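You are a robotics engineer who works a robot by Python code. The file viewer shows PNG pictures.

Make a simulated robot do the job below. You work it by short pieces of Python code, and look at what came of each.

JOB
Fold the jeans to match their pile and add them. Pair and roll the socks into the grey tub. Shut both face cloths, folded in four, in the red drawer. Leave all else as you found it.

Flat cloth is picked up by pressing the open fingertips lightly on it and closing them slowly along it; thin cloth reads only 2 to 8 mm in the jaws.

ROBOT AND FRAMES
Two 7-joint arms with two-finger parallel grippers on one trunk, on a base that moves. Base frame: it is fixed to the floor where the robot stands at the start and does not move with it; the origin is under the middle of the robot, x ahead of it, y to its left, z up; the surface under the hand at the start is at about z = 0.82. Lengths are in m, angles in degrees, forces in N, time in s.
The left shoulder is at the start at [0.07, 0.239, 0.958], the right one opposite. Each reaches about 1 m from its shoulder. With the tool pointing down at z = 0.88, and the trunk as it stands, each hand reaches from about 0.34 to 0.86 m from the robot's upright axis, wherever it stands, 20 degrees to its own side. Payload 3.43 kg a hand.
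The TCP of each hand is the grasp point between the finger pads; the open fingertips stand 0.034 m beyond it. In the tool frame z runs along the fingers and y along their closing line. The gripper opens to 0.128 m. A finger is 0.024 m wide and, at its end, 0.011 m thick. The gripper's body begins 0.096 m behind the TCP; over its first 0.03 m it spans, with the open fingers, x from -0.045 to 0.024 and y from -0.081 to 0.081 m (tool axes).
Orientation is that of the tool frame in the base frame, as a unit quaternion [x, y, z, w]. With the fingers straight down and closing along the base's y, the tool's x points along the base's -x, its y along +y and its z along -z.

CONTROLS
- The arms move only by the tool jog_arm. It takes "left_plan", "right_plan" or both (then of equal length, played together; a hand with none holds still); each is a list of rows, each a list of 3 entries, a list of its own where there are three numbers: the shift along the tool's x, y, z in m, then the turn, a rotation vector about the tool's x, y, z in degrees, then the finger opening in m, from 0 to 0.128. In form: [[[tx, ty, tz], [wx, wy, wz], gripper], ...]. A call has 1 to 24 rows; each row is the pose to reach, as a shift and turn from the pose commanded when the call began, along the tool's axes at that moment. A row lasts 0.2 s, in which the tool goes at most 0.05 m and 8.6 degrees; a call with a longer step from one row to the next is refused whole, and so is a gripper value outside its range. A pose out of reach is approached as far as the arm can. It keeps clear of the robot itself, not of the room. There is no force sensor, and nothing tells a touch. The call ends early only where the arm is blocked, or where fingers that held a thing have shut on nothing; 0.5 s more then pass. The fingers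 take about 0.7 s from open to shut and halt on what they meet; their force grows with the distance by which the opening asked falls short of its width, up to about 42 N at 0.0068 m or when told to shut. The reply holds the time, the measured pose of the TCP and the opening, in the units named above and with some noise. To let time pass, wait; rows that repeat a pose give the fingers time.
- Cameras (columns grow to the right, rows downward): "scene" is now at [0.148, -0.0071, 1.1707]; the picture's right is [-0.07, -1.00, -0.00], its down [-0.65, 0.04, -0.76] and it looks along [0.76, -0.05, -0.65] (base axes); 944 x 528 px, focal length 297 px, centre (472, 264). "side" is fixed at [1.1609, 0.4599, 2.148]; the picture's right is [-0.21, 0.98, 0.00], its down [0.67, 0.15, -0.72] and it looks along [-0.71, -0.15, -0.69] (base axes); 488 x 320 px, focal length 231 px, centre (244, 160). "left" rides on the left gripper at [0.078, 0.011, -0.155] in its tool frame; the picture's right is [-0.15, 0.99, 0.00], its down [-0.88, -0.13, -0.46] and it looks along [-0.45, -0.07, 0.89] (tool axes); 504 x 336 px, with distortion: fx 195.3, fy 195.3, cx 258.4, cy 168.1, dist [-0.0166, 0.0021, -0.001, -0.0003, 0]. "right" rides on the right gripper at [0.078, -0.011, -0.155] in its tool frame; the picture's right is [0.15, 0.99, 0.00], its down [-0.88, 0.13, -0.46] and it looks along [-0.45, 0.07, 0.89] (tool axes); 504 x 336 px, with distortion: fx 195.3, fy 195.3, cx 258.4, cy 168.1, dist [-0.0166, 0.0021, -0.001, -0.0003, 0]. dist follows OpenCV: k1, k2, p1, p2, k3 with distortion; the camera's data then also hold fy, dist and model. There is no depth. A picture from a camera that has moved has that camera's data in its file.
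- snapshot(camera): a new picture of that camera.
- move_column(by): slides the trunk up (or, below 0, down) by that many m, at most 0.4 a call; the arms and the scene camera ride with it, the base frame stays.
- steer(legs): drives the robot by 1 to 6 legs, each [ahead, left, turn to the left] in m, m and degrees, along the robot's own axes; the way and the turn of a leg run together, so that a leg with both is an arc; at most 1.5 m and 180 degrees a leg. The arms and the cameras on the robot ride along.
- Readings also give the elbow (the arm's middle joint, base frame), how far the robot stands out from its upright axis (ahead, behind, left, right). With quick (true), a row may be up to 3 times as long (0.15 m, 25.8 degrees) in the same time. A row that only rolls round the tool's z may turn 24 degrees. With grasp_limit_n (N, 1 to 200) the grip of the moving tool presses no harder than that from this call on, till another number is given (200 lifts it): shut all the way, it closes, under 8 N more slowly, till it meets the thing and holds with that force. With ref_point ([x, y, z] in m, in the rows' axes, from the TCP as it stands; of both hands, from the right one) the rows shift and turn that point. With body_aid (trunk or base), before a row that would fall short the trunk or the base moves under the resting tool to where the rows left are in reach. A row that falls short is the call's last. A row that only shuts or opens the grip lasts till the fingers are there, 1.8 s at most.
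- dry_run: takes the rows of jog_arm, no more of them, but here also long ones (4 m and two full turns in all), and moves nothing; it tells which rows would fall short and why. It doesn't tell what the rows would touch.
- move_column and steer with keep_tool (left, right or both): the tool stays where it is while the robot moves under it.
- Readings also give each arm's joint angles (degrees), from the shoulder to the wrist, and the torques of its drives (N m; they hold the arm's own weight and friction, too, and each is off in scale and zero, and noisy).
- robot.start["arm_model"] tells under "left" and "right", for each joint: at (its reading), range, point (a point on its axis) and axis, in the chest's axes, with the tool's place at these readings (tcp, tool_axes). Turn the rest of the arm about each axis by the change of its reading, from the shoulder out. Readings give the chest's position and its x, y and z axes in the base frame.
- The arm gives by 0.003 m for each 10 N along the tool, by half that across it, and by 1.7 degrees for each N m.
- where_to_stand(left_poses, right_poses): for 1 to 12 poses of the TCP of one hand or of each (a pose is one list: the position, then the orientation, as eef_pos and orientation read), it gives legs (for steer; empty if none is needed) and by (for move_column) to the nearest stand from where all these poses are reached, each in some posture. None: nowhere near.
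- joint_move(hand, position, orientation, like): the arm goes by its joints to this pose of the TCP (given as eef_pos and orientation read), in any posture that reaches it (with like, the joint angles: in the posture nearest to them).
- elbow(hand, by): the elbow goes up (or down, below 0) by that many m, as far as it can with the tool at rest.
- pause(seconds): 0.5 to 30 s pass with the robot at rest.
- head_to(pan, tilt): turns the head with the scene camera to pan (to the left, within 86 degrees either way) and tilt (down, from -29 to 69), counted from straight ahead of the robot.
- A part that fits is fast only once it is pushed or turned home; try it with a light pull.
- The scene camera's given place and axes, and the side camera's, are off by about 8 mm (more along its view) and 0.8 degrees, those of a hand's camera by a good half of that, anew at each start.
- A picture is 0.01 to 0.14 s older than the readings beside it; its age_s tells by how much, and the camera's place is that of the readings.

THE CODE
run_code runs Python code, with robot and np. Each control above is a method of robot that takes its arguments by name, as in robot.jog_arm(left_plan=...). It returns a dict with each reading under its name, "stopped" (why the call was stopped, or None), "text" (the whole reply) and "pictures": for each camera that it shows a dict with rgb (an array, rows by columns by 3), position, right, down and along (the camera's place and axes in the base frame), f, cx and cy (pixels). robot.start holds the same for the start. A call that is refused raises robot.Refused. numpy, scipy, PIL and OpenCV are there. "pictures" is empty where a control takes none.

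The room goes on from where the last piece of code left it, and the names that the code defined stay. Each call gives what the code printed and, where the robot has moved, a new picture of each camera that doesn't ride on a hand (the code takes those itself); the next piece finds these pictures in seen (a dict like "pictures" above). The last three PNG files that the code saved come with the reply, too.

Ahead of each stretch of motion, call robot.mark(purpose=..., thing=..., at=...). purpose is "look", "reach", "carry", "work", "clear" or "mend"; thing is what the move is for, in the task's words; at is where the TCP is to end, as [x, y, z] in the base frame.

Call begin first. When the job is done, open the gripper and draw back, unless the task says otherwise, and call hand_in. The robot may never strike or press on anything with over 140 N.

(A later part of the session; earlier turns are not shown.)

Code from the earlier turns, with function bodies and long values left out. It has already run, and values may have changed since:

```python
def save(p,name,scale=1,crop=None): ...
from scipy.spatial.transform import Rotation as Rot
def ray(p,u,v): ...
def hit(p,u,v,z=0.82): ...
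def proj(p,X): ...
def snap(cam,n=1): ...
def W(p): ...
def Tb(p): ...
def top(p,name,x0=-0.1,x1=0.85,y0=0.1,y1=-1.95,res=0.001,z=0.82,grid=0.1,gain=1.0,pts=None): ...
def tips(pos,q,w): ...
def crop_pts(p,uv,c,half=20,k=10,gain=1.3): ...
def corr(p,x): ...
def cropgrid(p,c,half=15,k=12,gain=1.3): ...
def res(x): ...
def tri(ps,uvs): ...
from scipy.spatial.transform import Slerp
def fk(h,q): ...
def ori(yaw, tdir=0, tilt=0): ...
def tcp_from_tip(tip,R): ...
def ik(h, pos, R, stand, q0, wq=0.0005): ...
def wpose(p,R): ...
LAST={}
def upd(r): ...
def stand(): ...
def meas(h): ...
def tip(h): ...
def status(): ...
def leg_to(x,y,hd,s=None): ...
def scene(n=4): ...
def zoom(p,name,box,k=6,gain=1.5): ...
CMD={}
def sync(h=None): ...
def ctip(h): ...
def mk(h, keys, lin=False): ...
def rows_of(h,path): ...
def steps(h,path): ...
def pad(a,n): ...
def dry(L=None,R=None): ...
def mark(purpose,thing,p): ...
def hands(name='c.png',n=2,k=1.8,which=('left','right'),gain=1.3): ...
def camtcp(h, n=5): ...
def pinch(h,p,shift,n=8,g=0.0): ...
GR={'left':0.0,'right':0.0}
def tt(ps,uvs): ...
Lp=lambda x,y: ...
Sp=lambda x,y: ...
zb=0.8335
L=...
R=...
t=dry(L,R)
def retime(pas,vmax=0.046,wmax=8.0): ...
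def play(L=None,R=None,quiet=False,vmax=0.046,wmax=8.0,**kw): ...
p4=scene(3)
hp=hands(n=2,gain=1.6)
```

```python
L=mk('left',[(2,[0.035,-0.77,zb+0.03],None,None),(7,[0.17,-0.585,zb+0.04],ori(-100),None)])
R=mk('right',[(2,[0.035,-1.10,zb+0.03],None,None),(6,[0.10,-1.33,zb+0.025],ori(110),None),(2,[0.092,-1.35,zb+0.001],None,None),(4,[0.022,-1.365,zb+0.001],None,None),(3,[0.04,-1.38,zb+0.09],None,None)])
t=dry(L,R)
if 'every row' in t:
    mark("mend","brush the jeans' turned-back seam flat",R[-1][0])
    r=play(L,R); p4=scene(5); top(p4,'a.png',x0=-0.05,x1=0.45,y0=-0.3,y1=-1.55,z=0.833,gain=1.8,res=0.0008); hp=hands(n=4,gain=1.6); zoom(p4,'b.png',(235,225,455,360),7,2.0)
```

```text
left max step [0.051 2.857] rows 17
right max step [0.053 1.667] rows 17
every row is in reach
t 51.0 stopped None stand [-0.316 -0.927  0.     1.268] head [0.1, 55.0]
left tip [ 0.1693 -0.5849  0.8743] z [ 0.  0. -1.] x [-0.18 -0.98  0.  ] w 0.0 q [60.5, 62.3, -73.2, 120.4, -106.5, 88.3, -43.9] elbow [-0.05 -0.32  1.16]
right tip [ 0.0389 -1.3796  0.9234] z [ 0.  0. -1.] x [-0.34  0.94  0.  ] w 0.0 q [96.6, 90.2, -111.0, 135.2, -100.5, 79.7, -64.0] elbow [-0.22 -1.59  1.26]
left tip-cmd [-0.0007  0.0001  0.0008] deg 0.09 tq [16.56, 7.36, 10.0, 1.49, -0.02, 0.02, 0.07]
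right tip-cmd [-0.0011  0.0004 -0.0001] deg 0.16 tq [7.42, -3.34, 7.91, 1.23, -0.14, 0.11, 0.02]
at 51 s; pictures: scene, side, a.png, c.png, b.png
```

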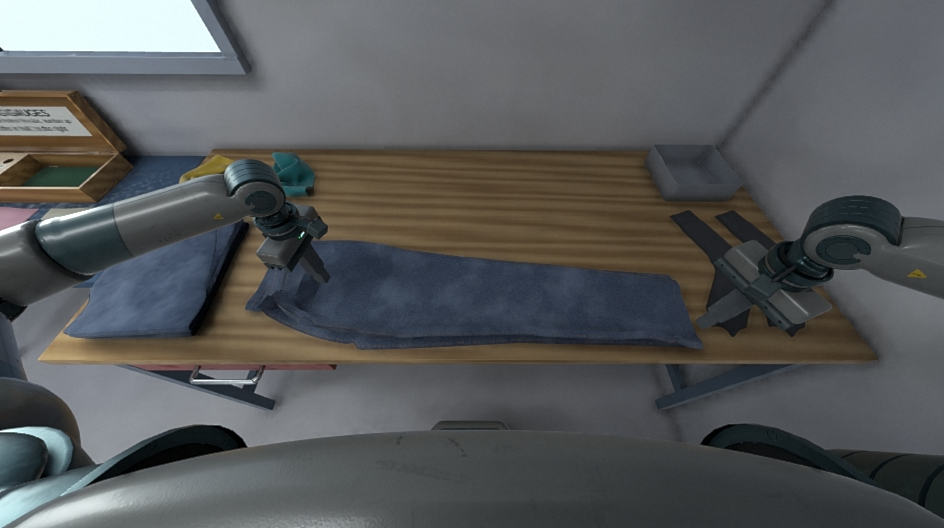

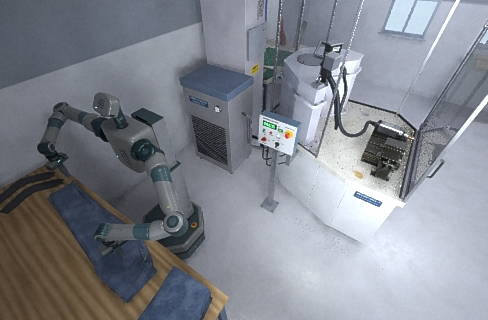

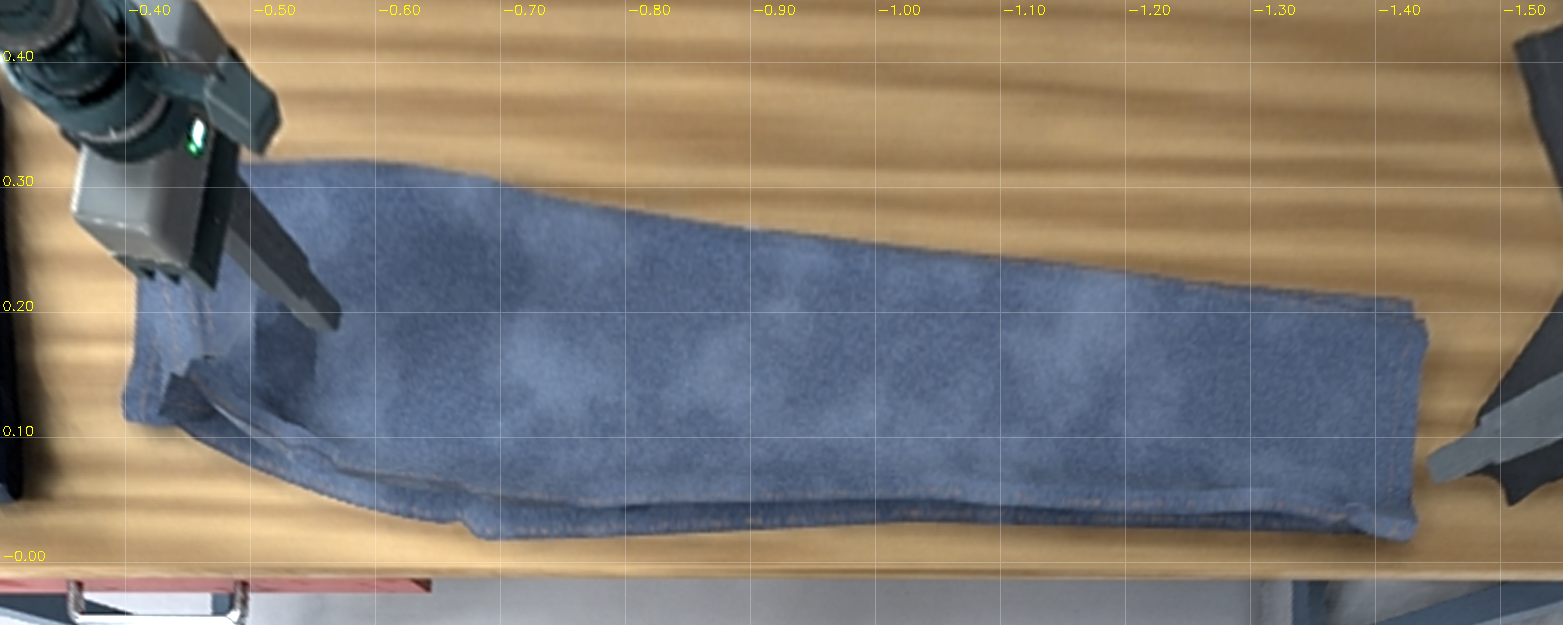

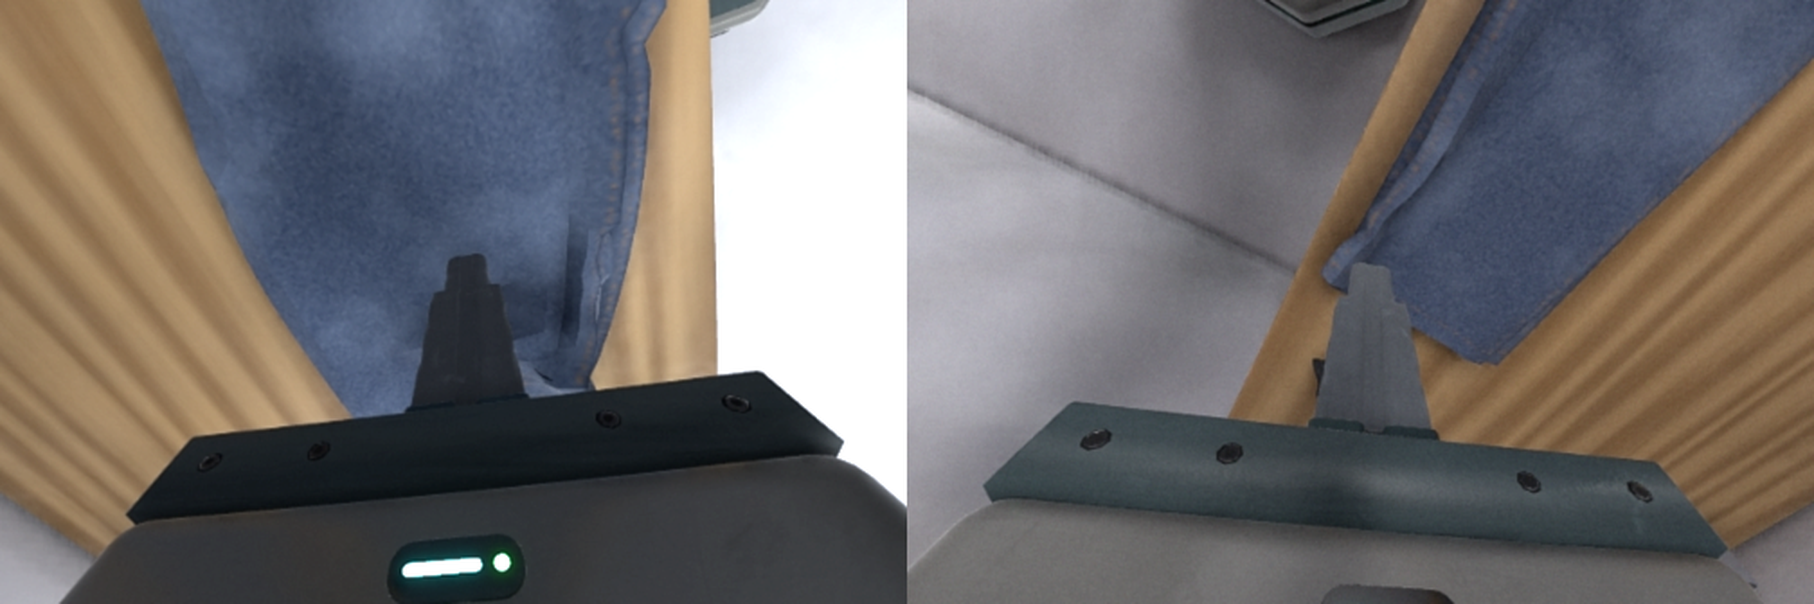

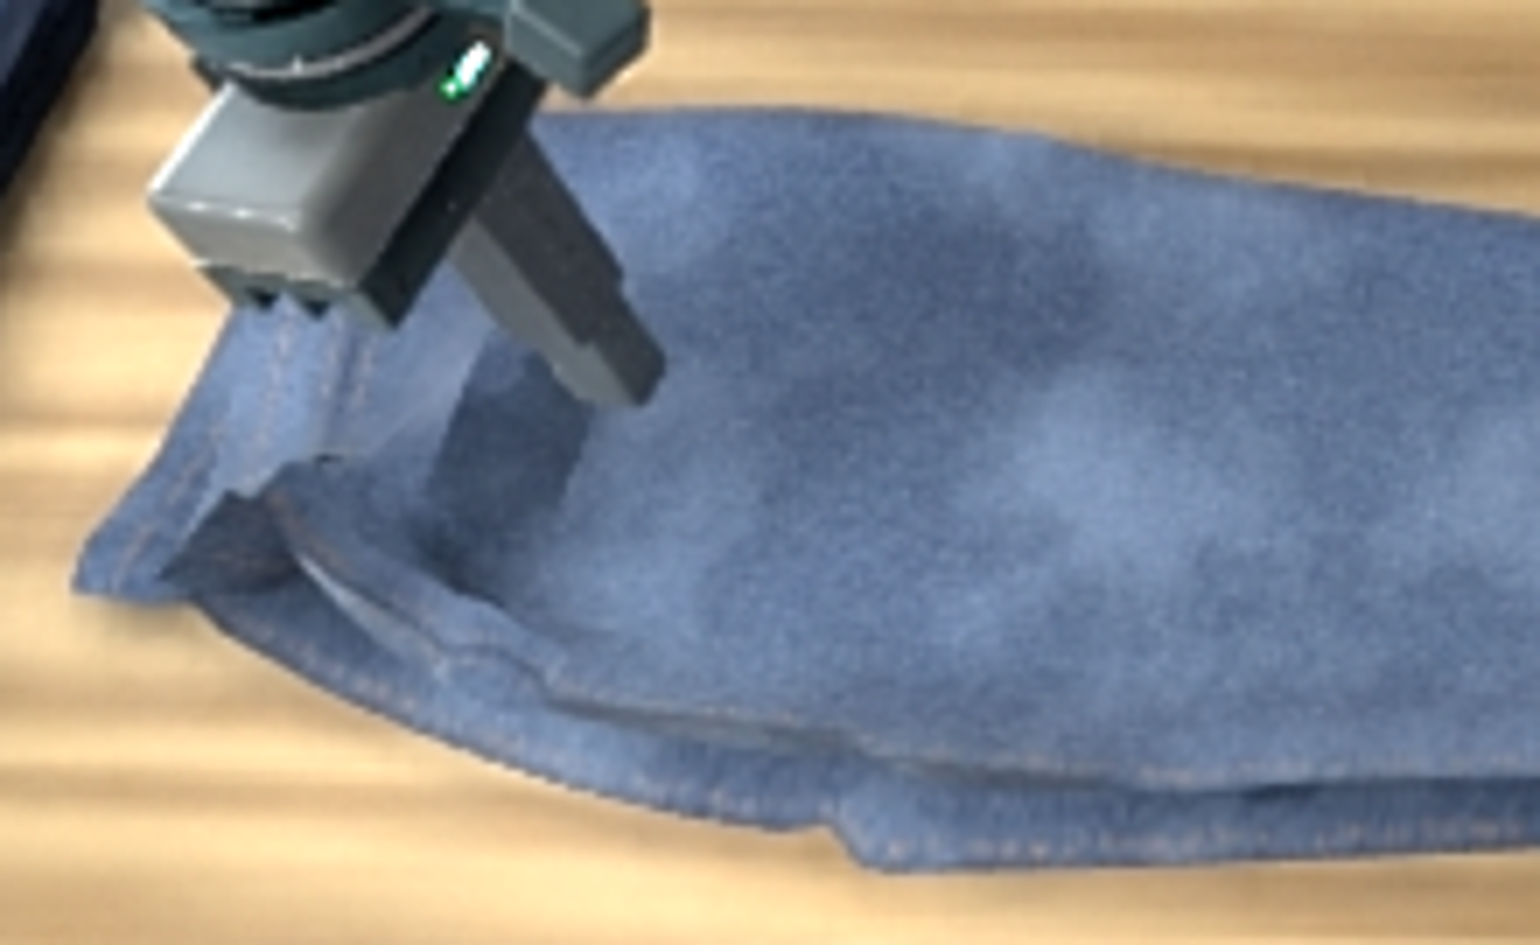

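```python
L=mk('left',[(3,[0.155,-0.51,0.905],ori(-90),None),(2,[0.148,-0.458,0.885],None,None),(3,[0.142,-0.435,0.835],None,None),(3,[0.130,-0.400,0.833],None,None),(3,[0.14,-0.385,0.93],None,None)])
t=dry(L)
if 'every row' in t:
    mark("mend","smooth the jeans' waist corner",L[-1][0])
    r=play(L); p4=scene(5); top(p4,'a.png',x0=-0.05,x1=0.45,y0=-0.3,y1=-1.55,z=0.833,gain=1.8,res=0.0008); hp=hands(n=4,gain=1.6); zoom(p4,'b.png',(235,225,455,360),7,2.0)
```

```text
left max step [0.047 3.333] rows 14
every row is in reach
t 54.6 stopped None stand [-0.316 -0.927  0.     1.268] head [0.1, 55.0]
left tip [ 0.1392 -0.3852  0.9307] z [ 0. -0. -1.] x [-0. -1.  0.] w 0.0 q [57.8, 83.8, -65.4, 110.9, -95.8, 84.1, -63.5] elbow [-0.18 -0.26  1.24]
right tip [ 0.0387 -1.3792  0.9241] z [ 0. -0. -1.] x [-0.34  0.94 -0.  ] w 0.0 q [96.6, 90.2, -111.0, 135.1, -100.5, 79.8, -64.0] elbow [-0.22 -1.59  1.26]
left tip-cmd [-0.0008 -0.0002  0.0007] deg 0.2 tq [11.33, 11.0, 10.97, -0.1, -0.02, 0.07, 0.0]
at 55 s; pictures: scene, side, a.png, c.png, b.png
```

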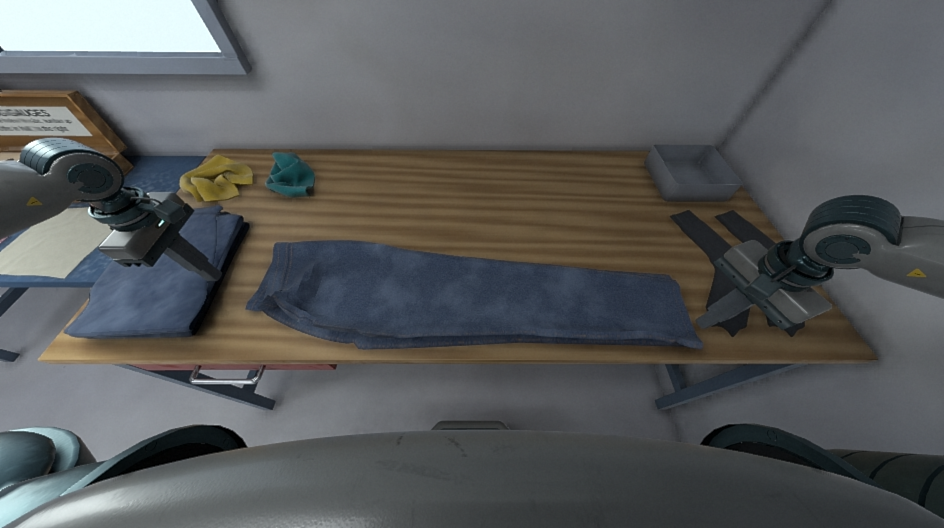

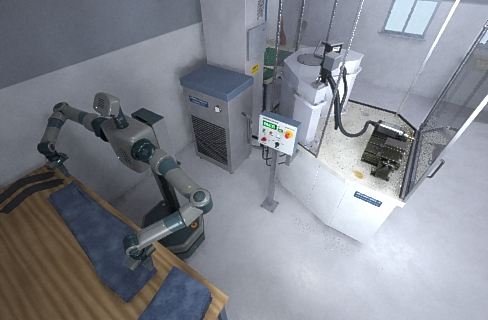

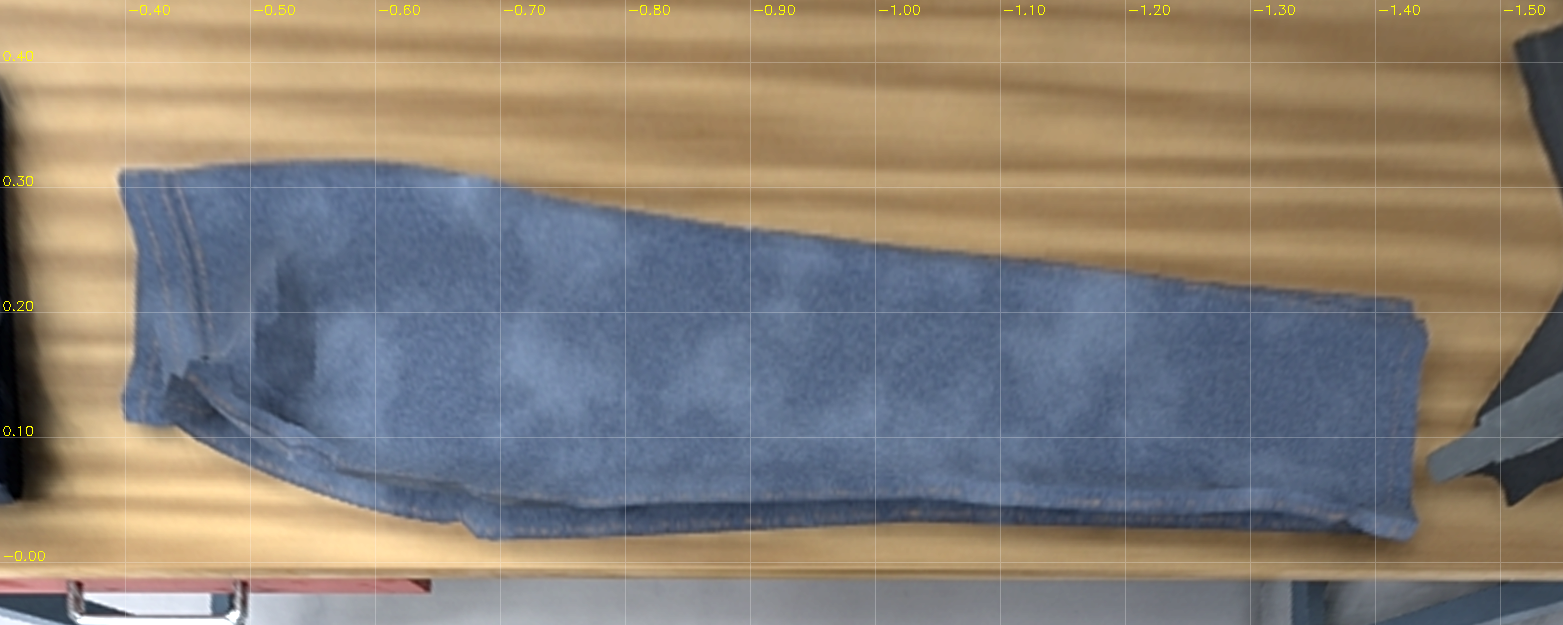

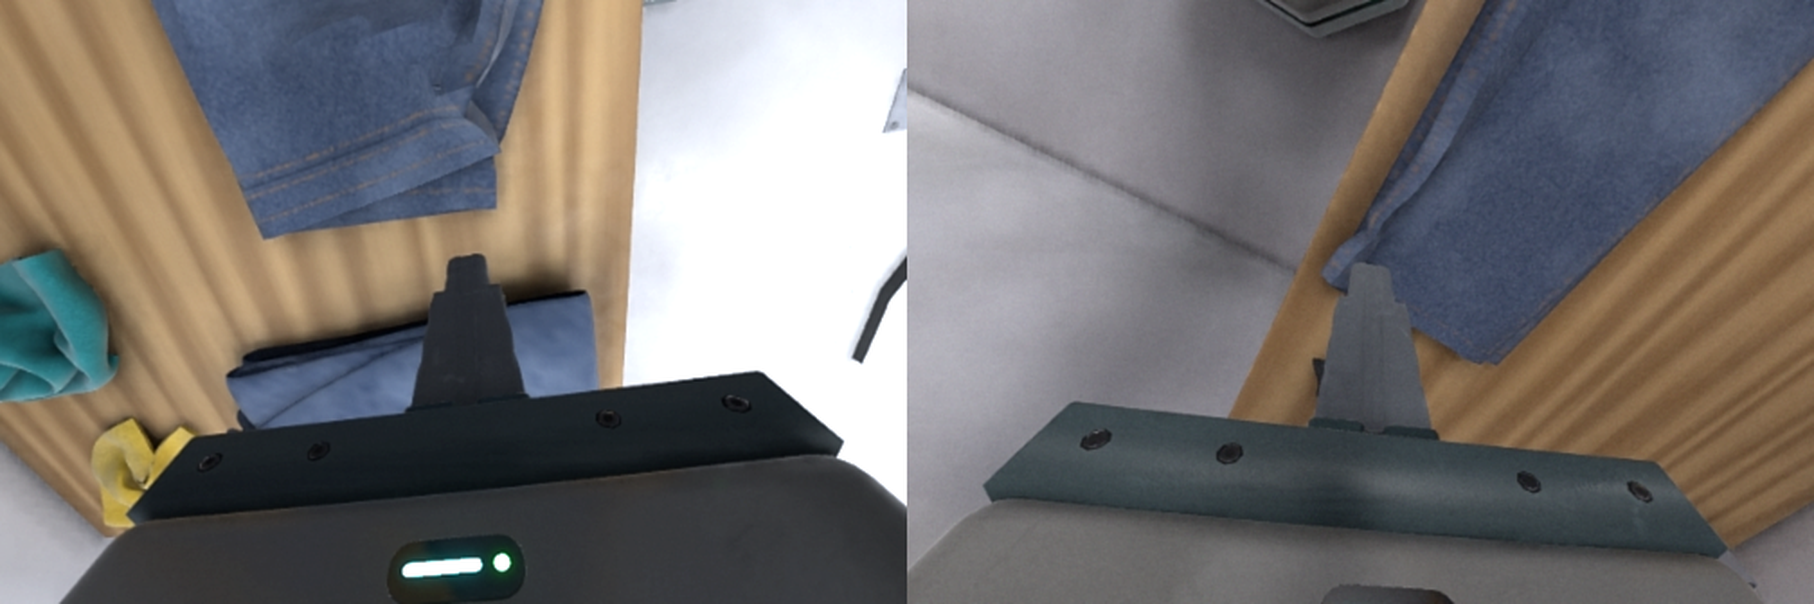

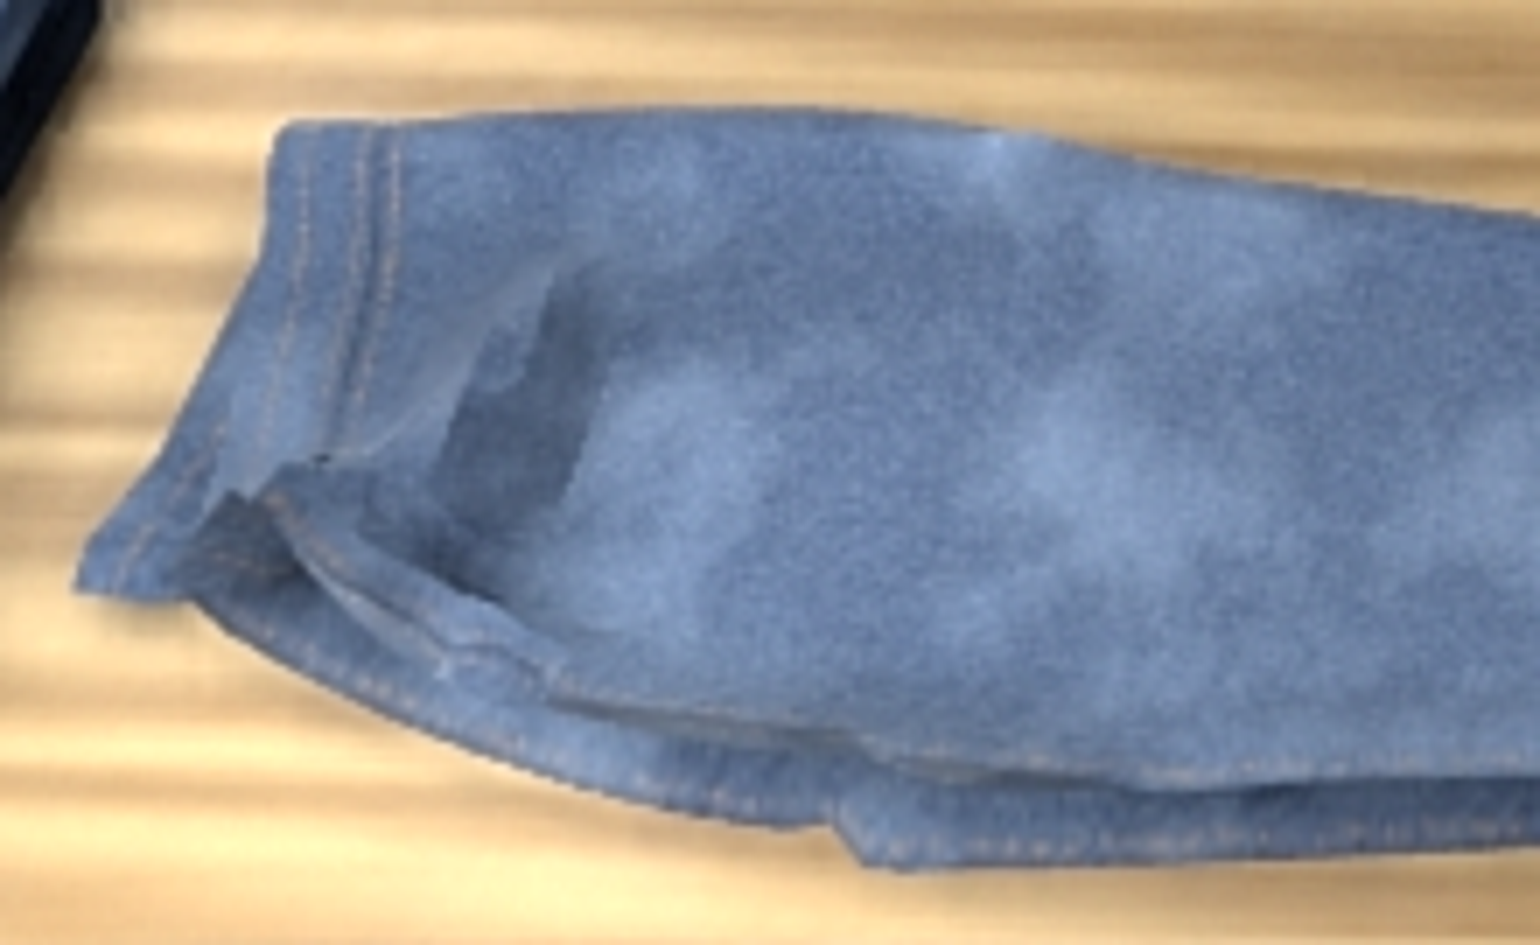

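```python
hl=snap('left',12); zoom(hl,'a.png',(120,0,330,145),7,1.8)
p4=scene(12); zoom(p4,'b.png',(240,255,350,345),12,2.3)
```

```text
at 55 s; pictures: a.png, b.png
```

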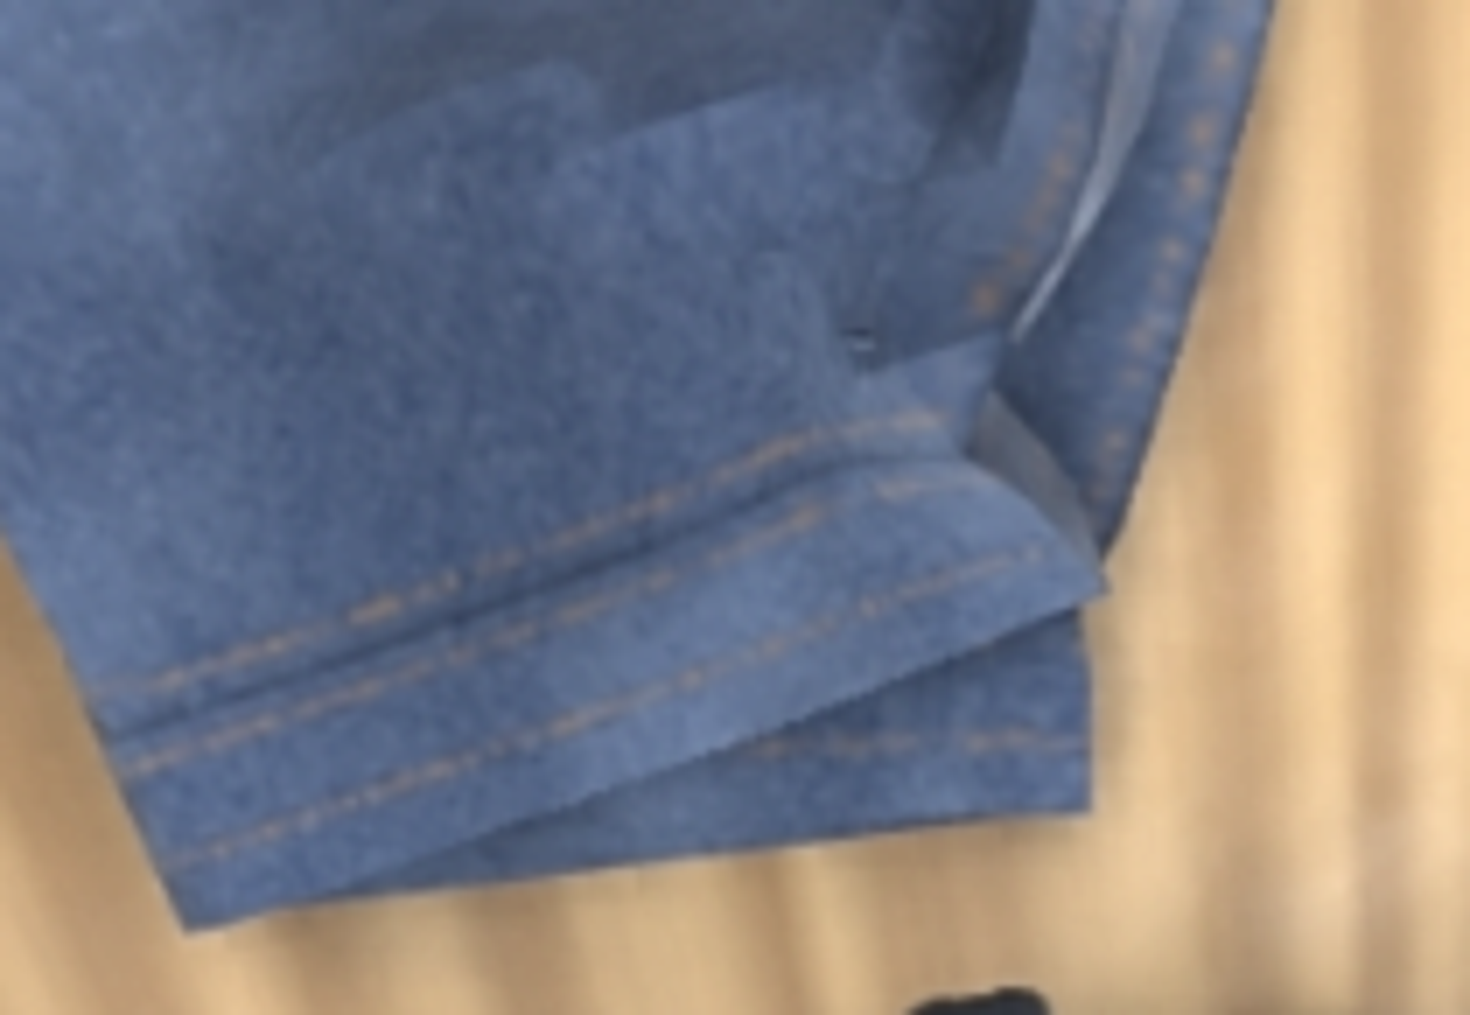

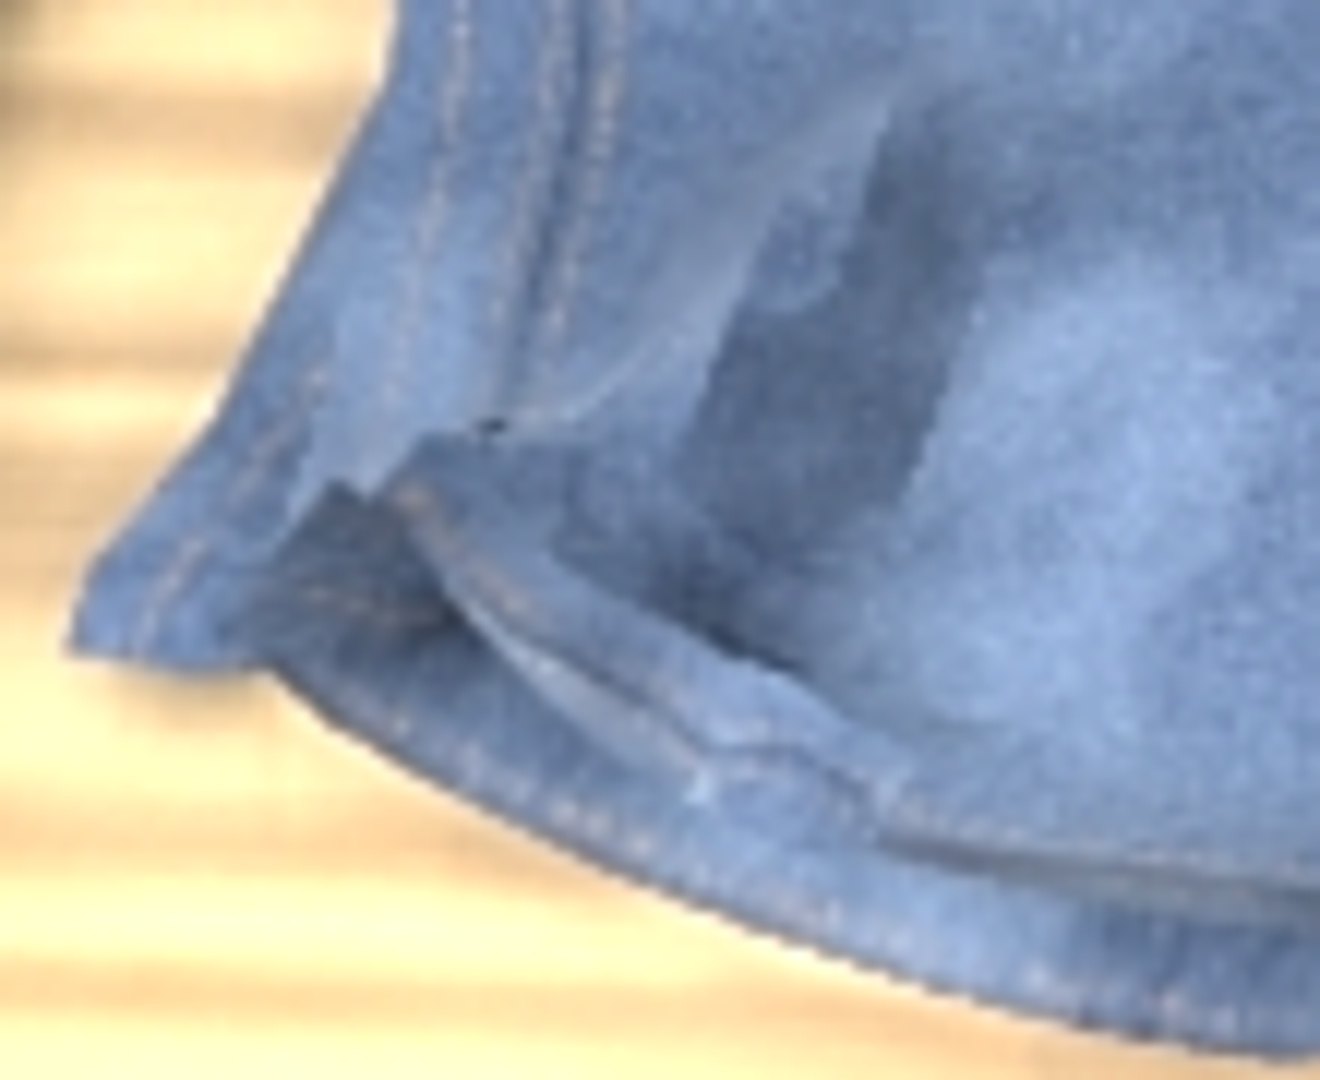

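```python
L=mk('left',[(4,[0.165,-0.53,0.90],ori(-110),None),(3,[0.15,-0.545,0.834],None,None),(5,[0.068,-0.505,0.831],None,None),(3,[0.06,-0.47,0.92],None,None)])
t=dry(L)
if 'every row' in t:
    mark("mend","smooth the jeans' hip seam",L[-1][0])
    r=play(L); p4=scene(6); hl=snap('left',6); zoom(hl,'a.png',(60,0,380,220),4,1.8); zoom(p4,'b.png',(235,225,455,360),7,2.0)
```

```text
left max step [0.053 5.   ] rows 15
every row is in reach
t 58.4 stopped None stand [-0.316 -0.927 -0.1    1.267] head [0.1, 55.0]
left tip [ 0.0589 -0.4697  0.9212] z [ 0. -0. -1.] x [-0.34 -0.94 -0.  ] w 0.0 q [52.9, 87.8, -66.2, 131.8, -100.1, 80.7, -65.5] elbow [-0.2  -0.26  1.25]
right tip [ 0.0387 -1.3793  0.924 ] z [ 0.  0. -1.] x [-0.34  0.94  0.  ] w 0.0 q [96.7, 90.1, -111.0, 135.1, -100.4, 79.8, -64.0] elbow [-0.22 -1.59  1.26]
left tip-cmd [-0.0011  0.0003  0.0012] deg 0.26 tq [8.69, 11.27, 9.87, 0.29, 0.02, 0.08, 0.03]
at 58 s; pictures: scene, side, a.png, b.png
```

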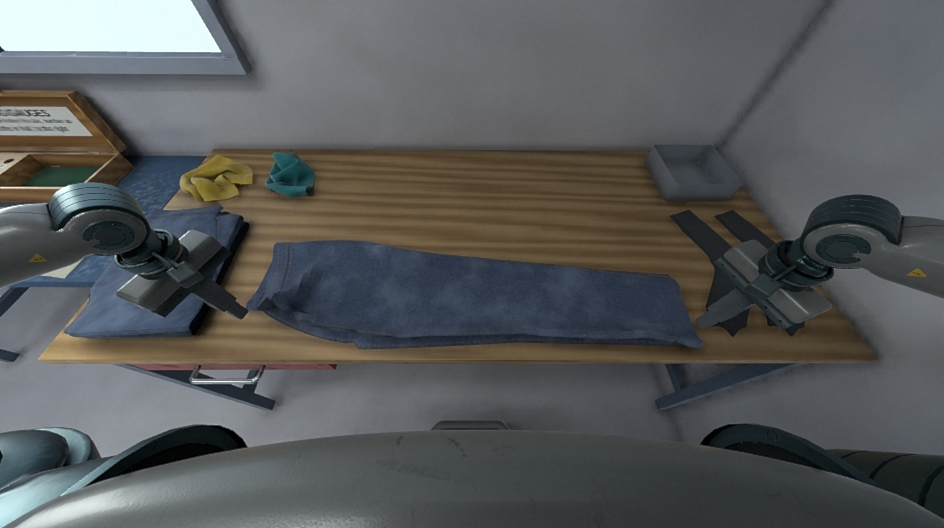

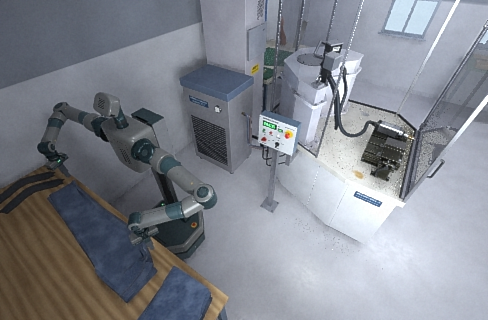

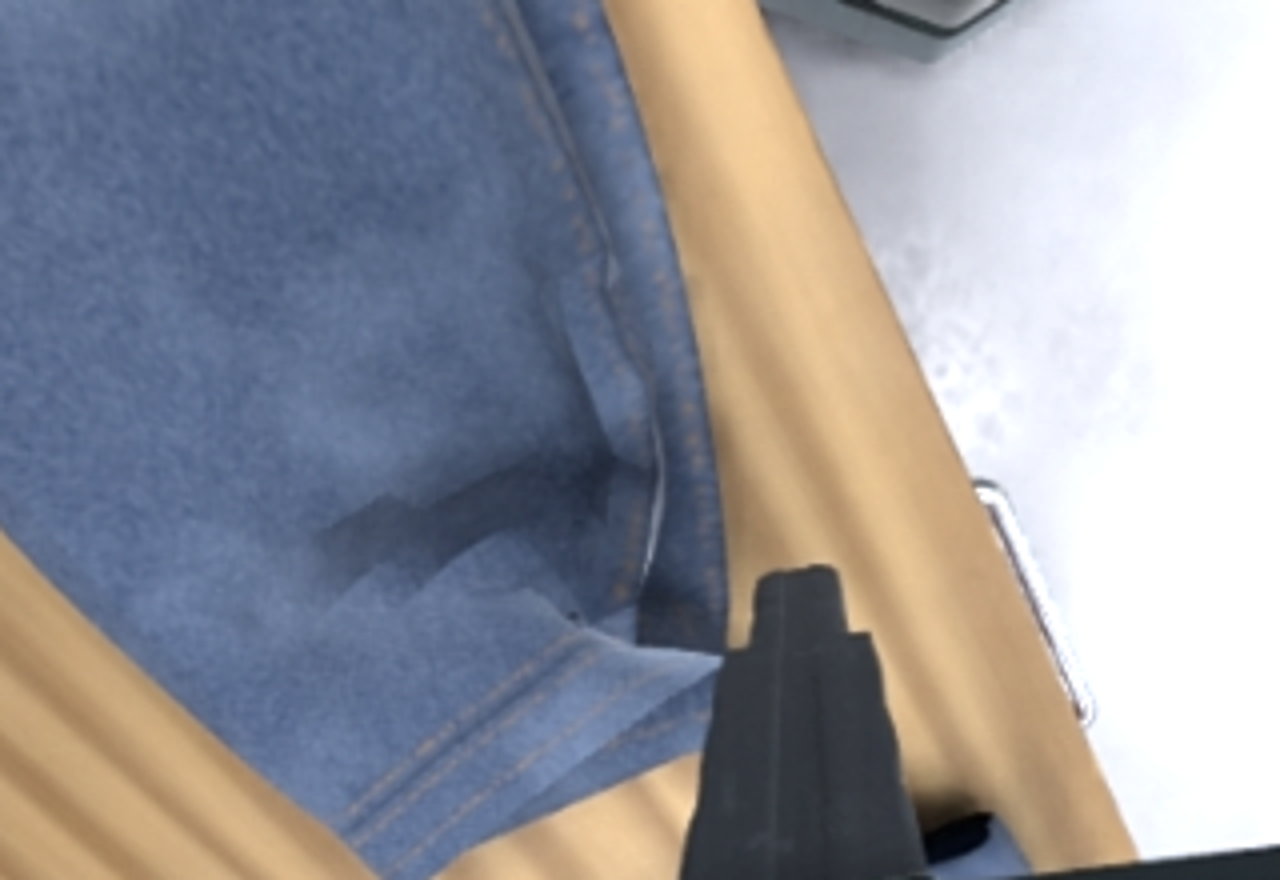

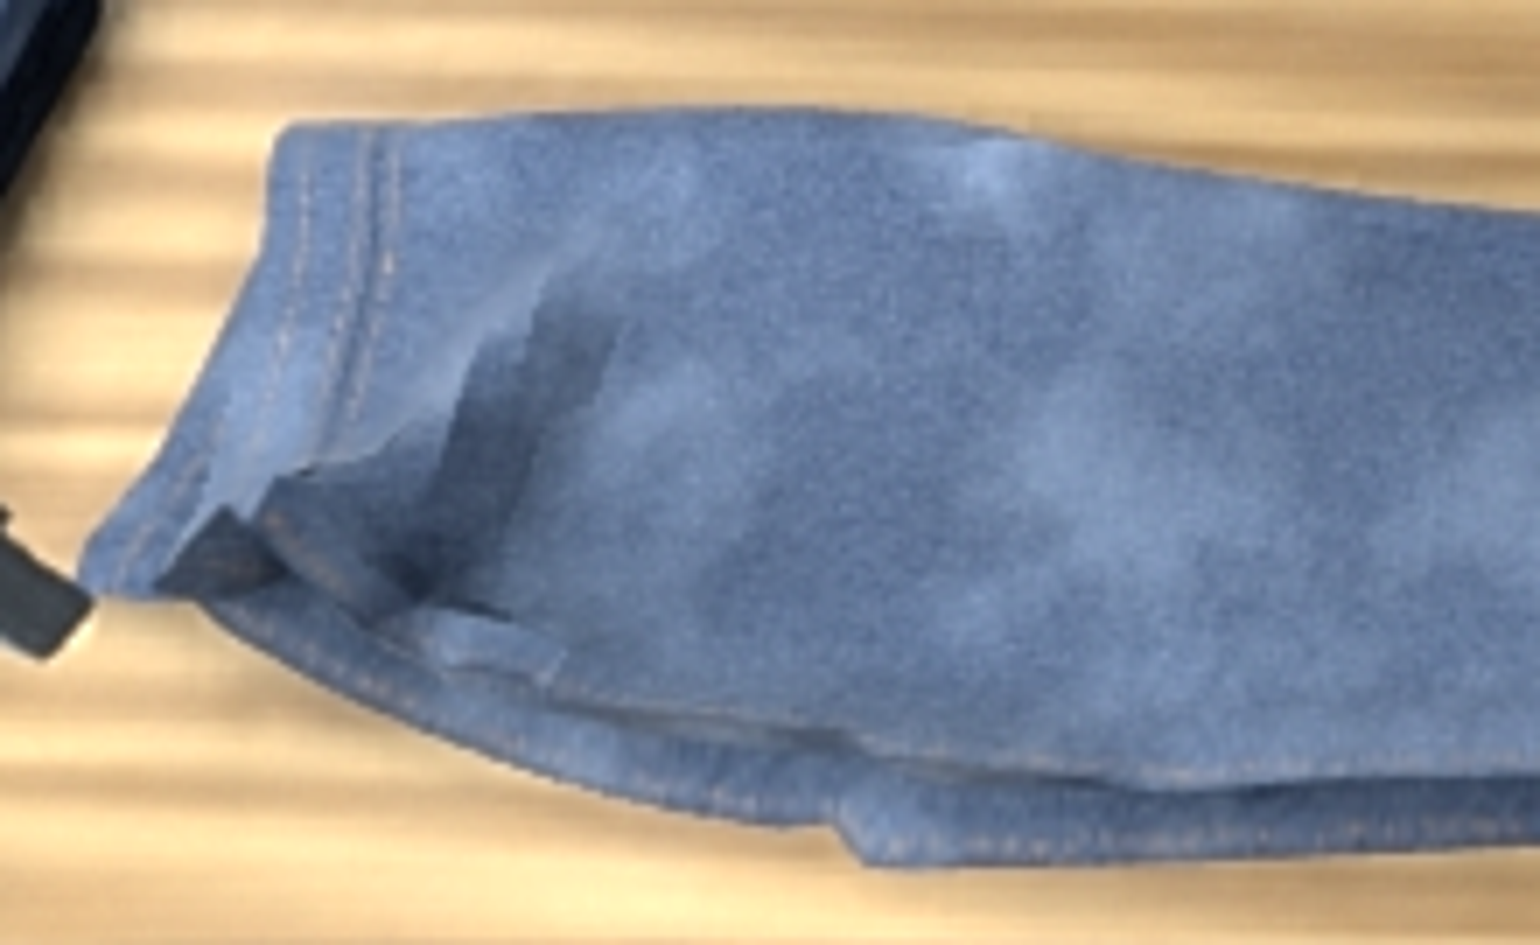

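```python
Lp=lambda x,y:(60+x/4,y/4)
tt([hl,p4],[Lp(635,608),Sp(272,482)])
tt([hl,p4],[Lp(572,615),Sp(305,472)])
tt([hl,p4],[Lp(725,657),Sp(160,585)])
tt([hl,p4],[Lp(610,645),Sp(228,507)])
tt([hl,p4],[Lp(505,532),Sp(450,410)])
tt([hl,p4],[Lp(385,497),Sp(545,300)])
tt([hl,p4],[Lp(655,465),Sp(385,625)])
top(hl,'b.png',x0=-0.02,x1=0.36,y0=-0.33,y1=-0.75,z=0.86,res=0.0005,gain=1.8,grid=0.05)
```

```text
[ 0.1238 -0.4774  0.8682] [0.0089, 0.0089]
[ 0.1405 -0.4813  0.8593] [0.0013, 0.0013]
[ 0.1081 -0.4358  0.8412] [0.0019, 0.0019]
[ 0.1268 -0.4679  0.8687] [0.0027, 0.0027]
[ 0.157  -0.5173  0.8525] [0.0114, 0.0114]
[ 0.1857 -0.5463  0.8649] [0.0177, 0.0177]
[ 0.0952 -0.5095  0.8347] [0.0034, 0.0034]
at 58 s; pictures: b.png
```

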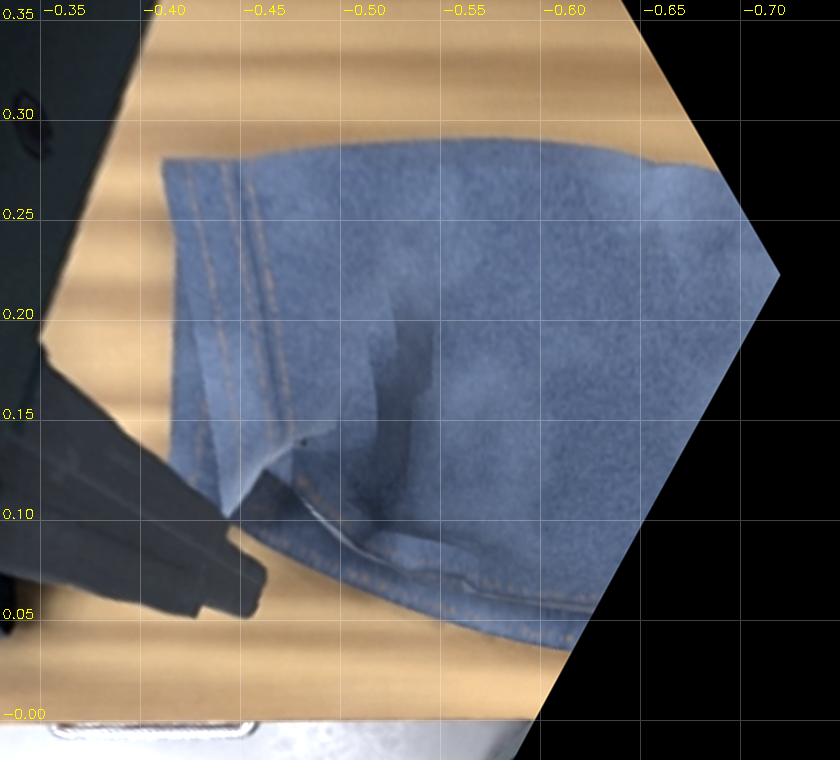

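```python
c=np.array([0.132,-0.472,0.842])
L=mk('left',[(7,c+[-0.005,0,0.055],ori(-170),0.062),(3,c,ori(-175),None),(5,c+[0,0,0.002],None,0.0),(1,None,None,None)])
t=dry(L)
if 'every row' in t:
    mark("mend","pull the ruck out of the jeans' waist",L[-1][0])
    r=play(L,grasp_limit_n=14)
    if LAST['left_grip_width']>0.002:
        r=play(mk('left',[(4,c+[-0.005,0.018,0.045],None,None),(3,c+[-0.008,0.04,0.03],None,None)]))
    p4=scene(2); hl=snap('left',2); zoom(hl,'a.png',(100,0,420,220),4,1.8); zoom(p4,'b.png',(200,225,420,360),7,2.0)
```

```text
left max step [0.025 8.571] rows 16
every row is in reach
t 69.6 stopped None stand [-0.316 -0.927  0.     1.268] head [0.1, 55.0]
left tip [ 0.1312 -0.4721  0.8446] z [-0. -0. -1.] x [-1.   -0.09  0.  ] w 0.0055 q [52.0, 76.1, -71.2, 117.2, -106.0, 77.7, -133.7] elbow [-0.14 -0.28  1.2 ]
right tip [ 0.0387 -1.3794  0.924 ] z [ 0.  0. -1.] x [-0.34  0.94  0.  ] w 0.0 q [96.6, 90.2, -111.0, 135.1, -100.5, 79.7, -64.0] elbow [-0.22 -1.59  1.26]
left tip-cmd [-0.0008 -0.0001  0.0006] deg 0.26 tq [11.78, 12.74, 9.88, 0.68, -0.25, 0.15, 0.0]
t 71.4 stopped None stand [-0.316 -0.927 -0.1    1.268] head [0.1, 55.0]
left tip [ 0.1228 -0.4324  0.8725] z [-0.   -0.01 -1.  ] x [-1.   -0.09  0.  ] w 0.0055 q [52.8, 81.3, -69.2, 116.2, -101.8, 77.8, -139.8] elbow [-0.17 -0.27  1.22]
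right tip [ 0.0387 -1.3793  0.924 ] z [ 0.  0. -1.] x [-0.34  0.94  0.  ] w 0.0 q [96.6, 90.2, -111.0, 135.1, -100.5, 79.7, -64.0] elbow [-0.22 -1.59  1.26]
left tip-cmd [-0.0012 -0.0004  0.0005] deg 0.4 tq [10.71, 14.1, 10.13, 0.19, -0.58, 0.41, 0.07]
at 72 s; pictures: scene, side, a.png, b.png
```

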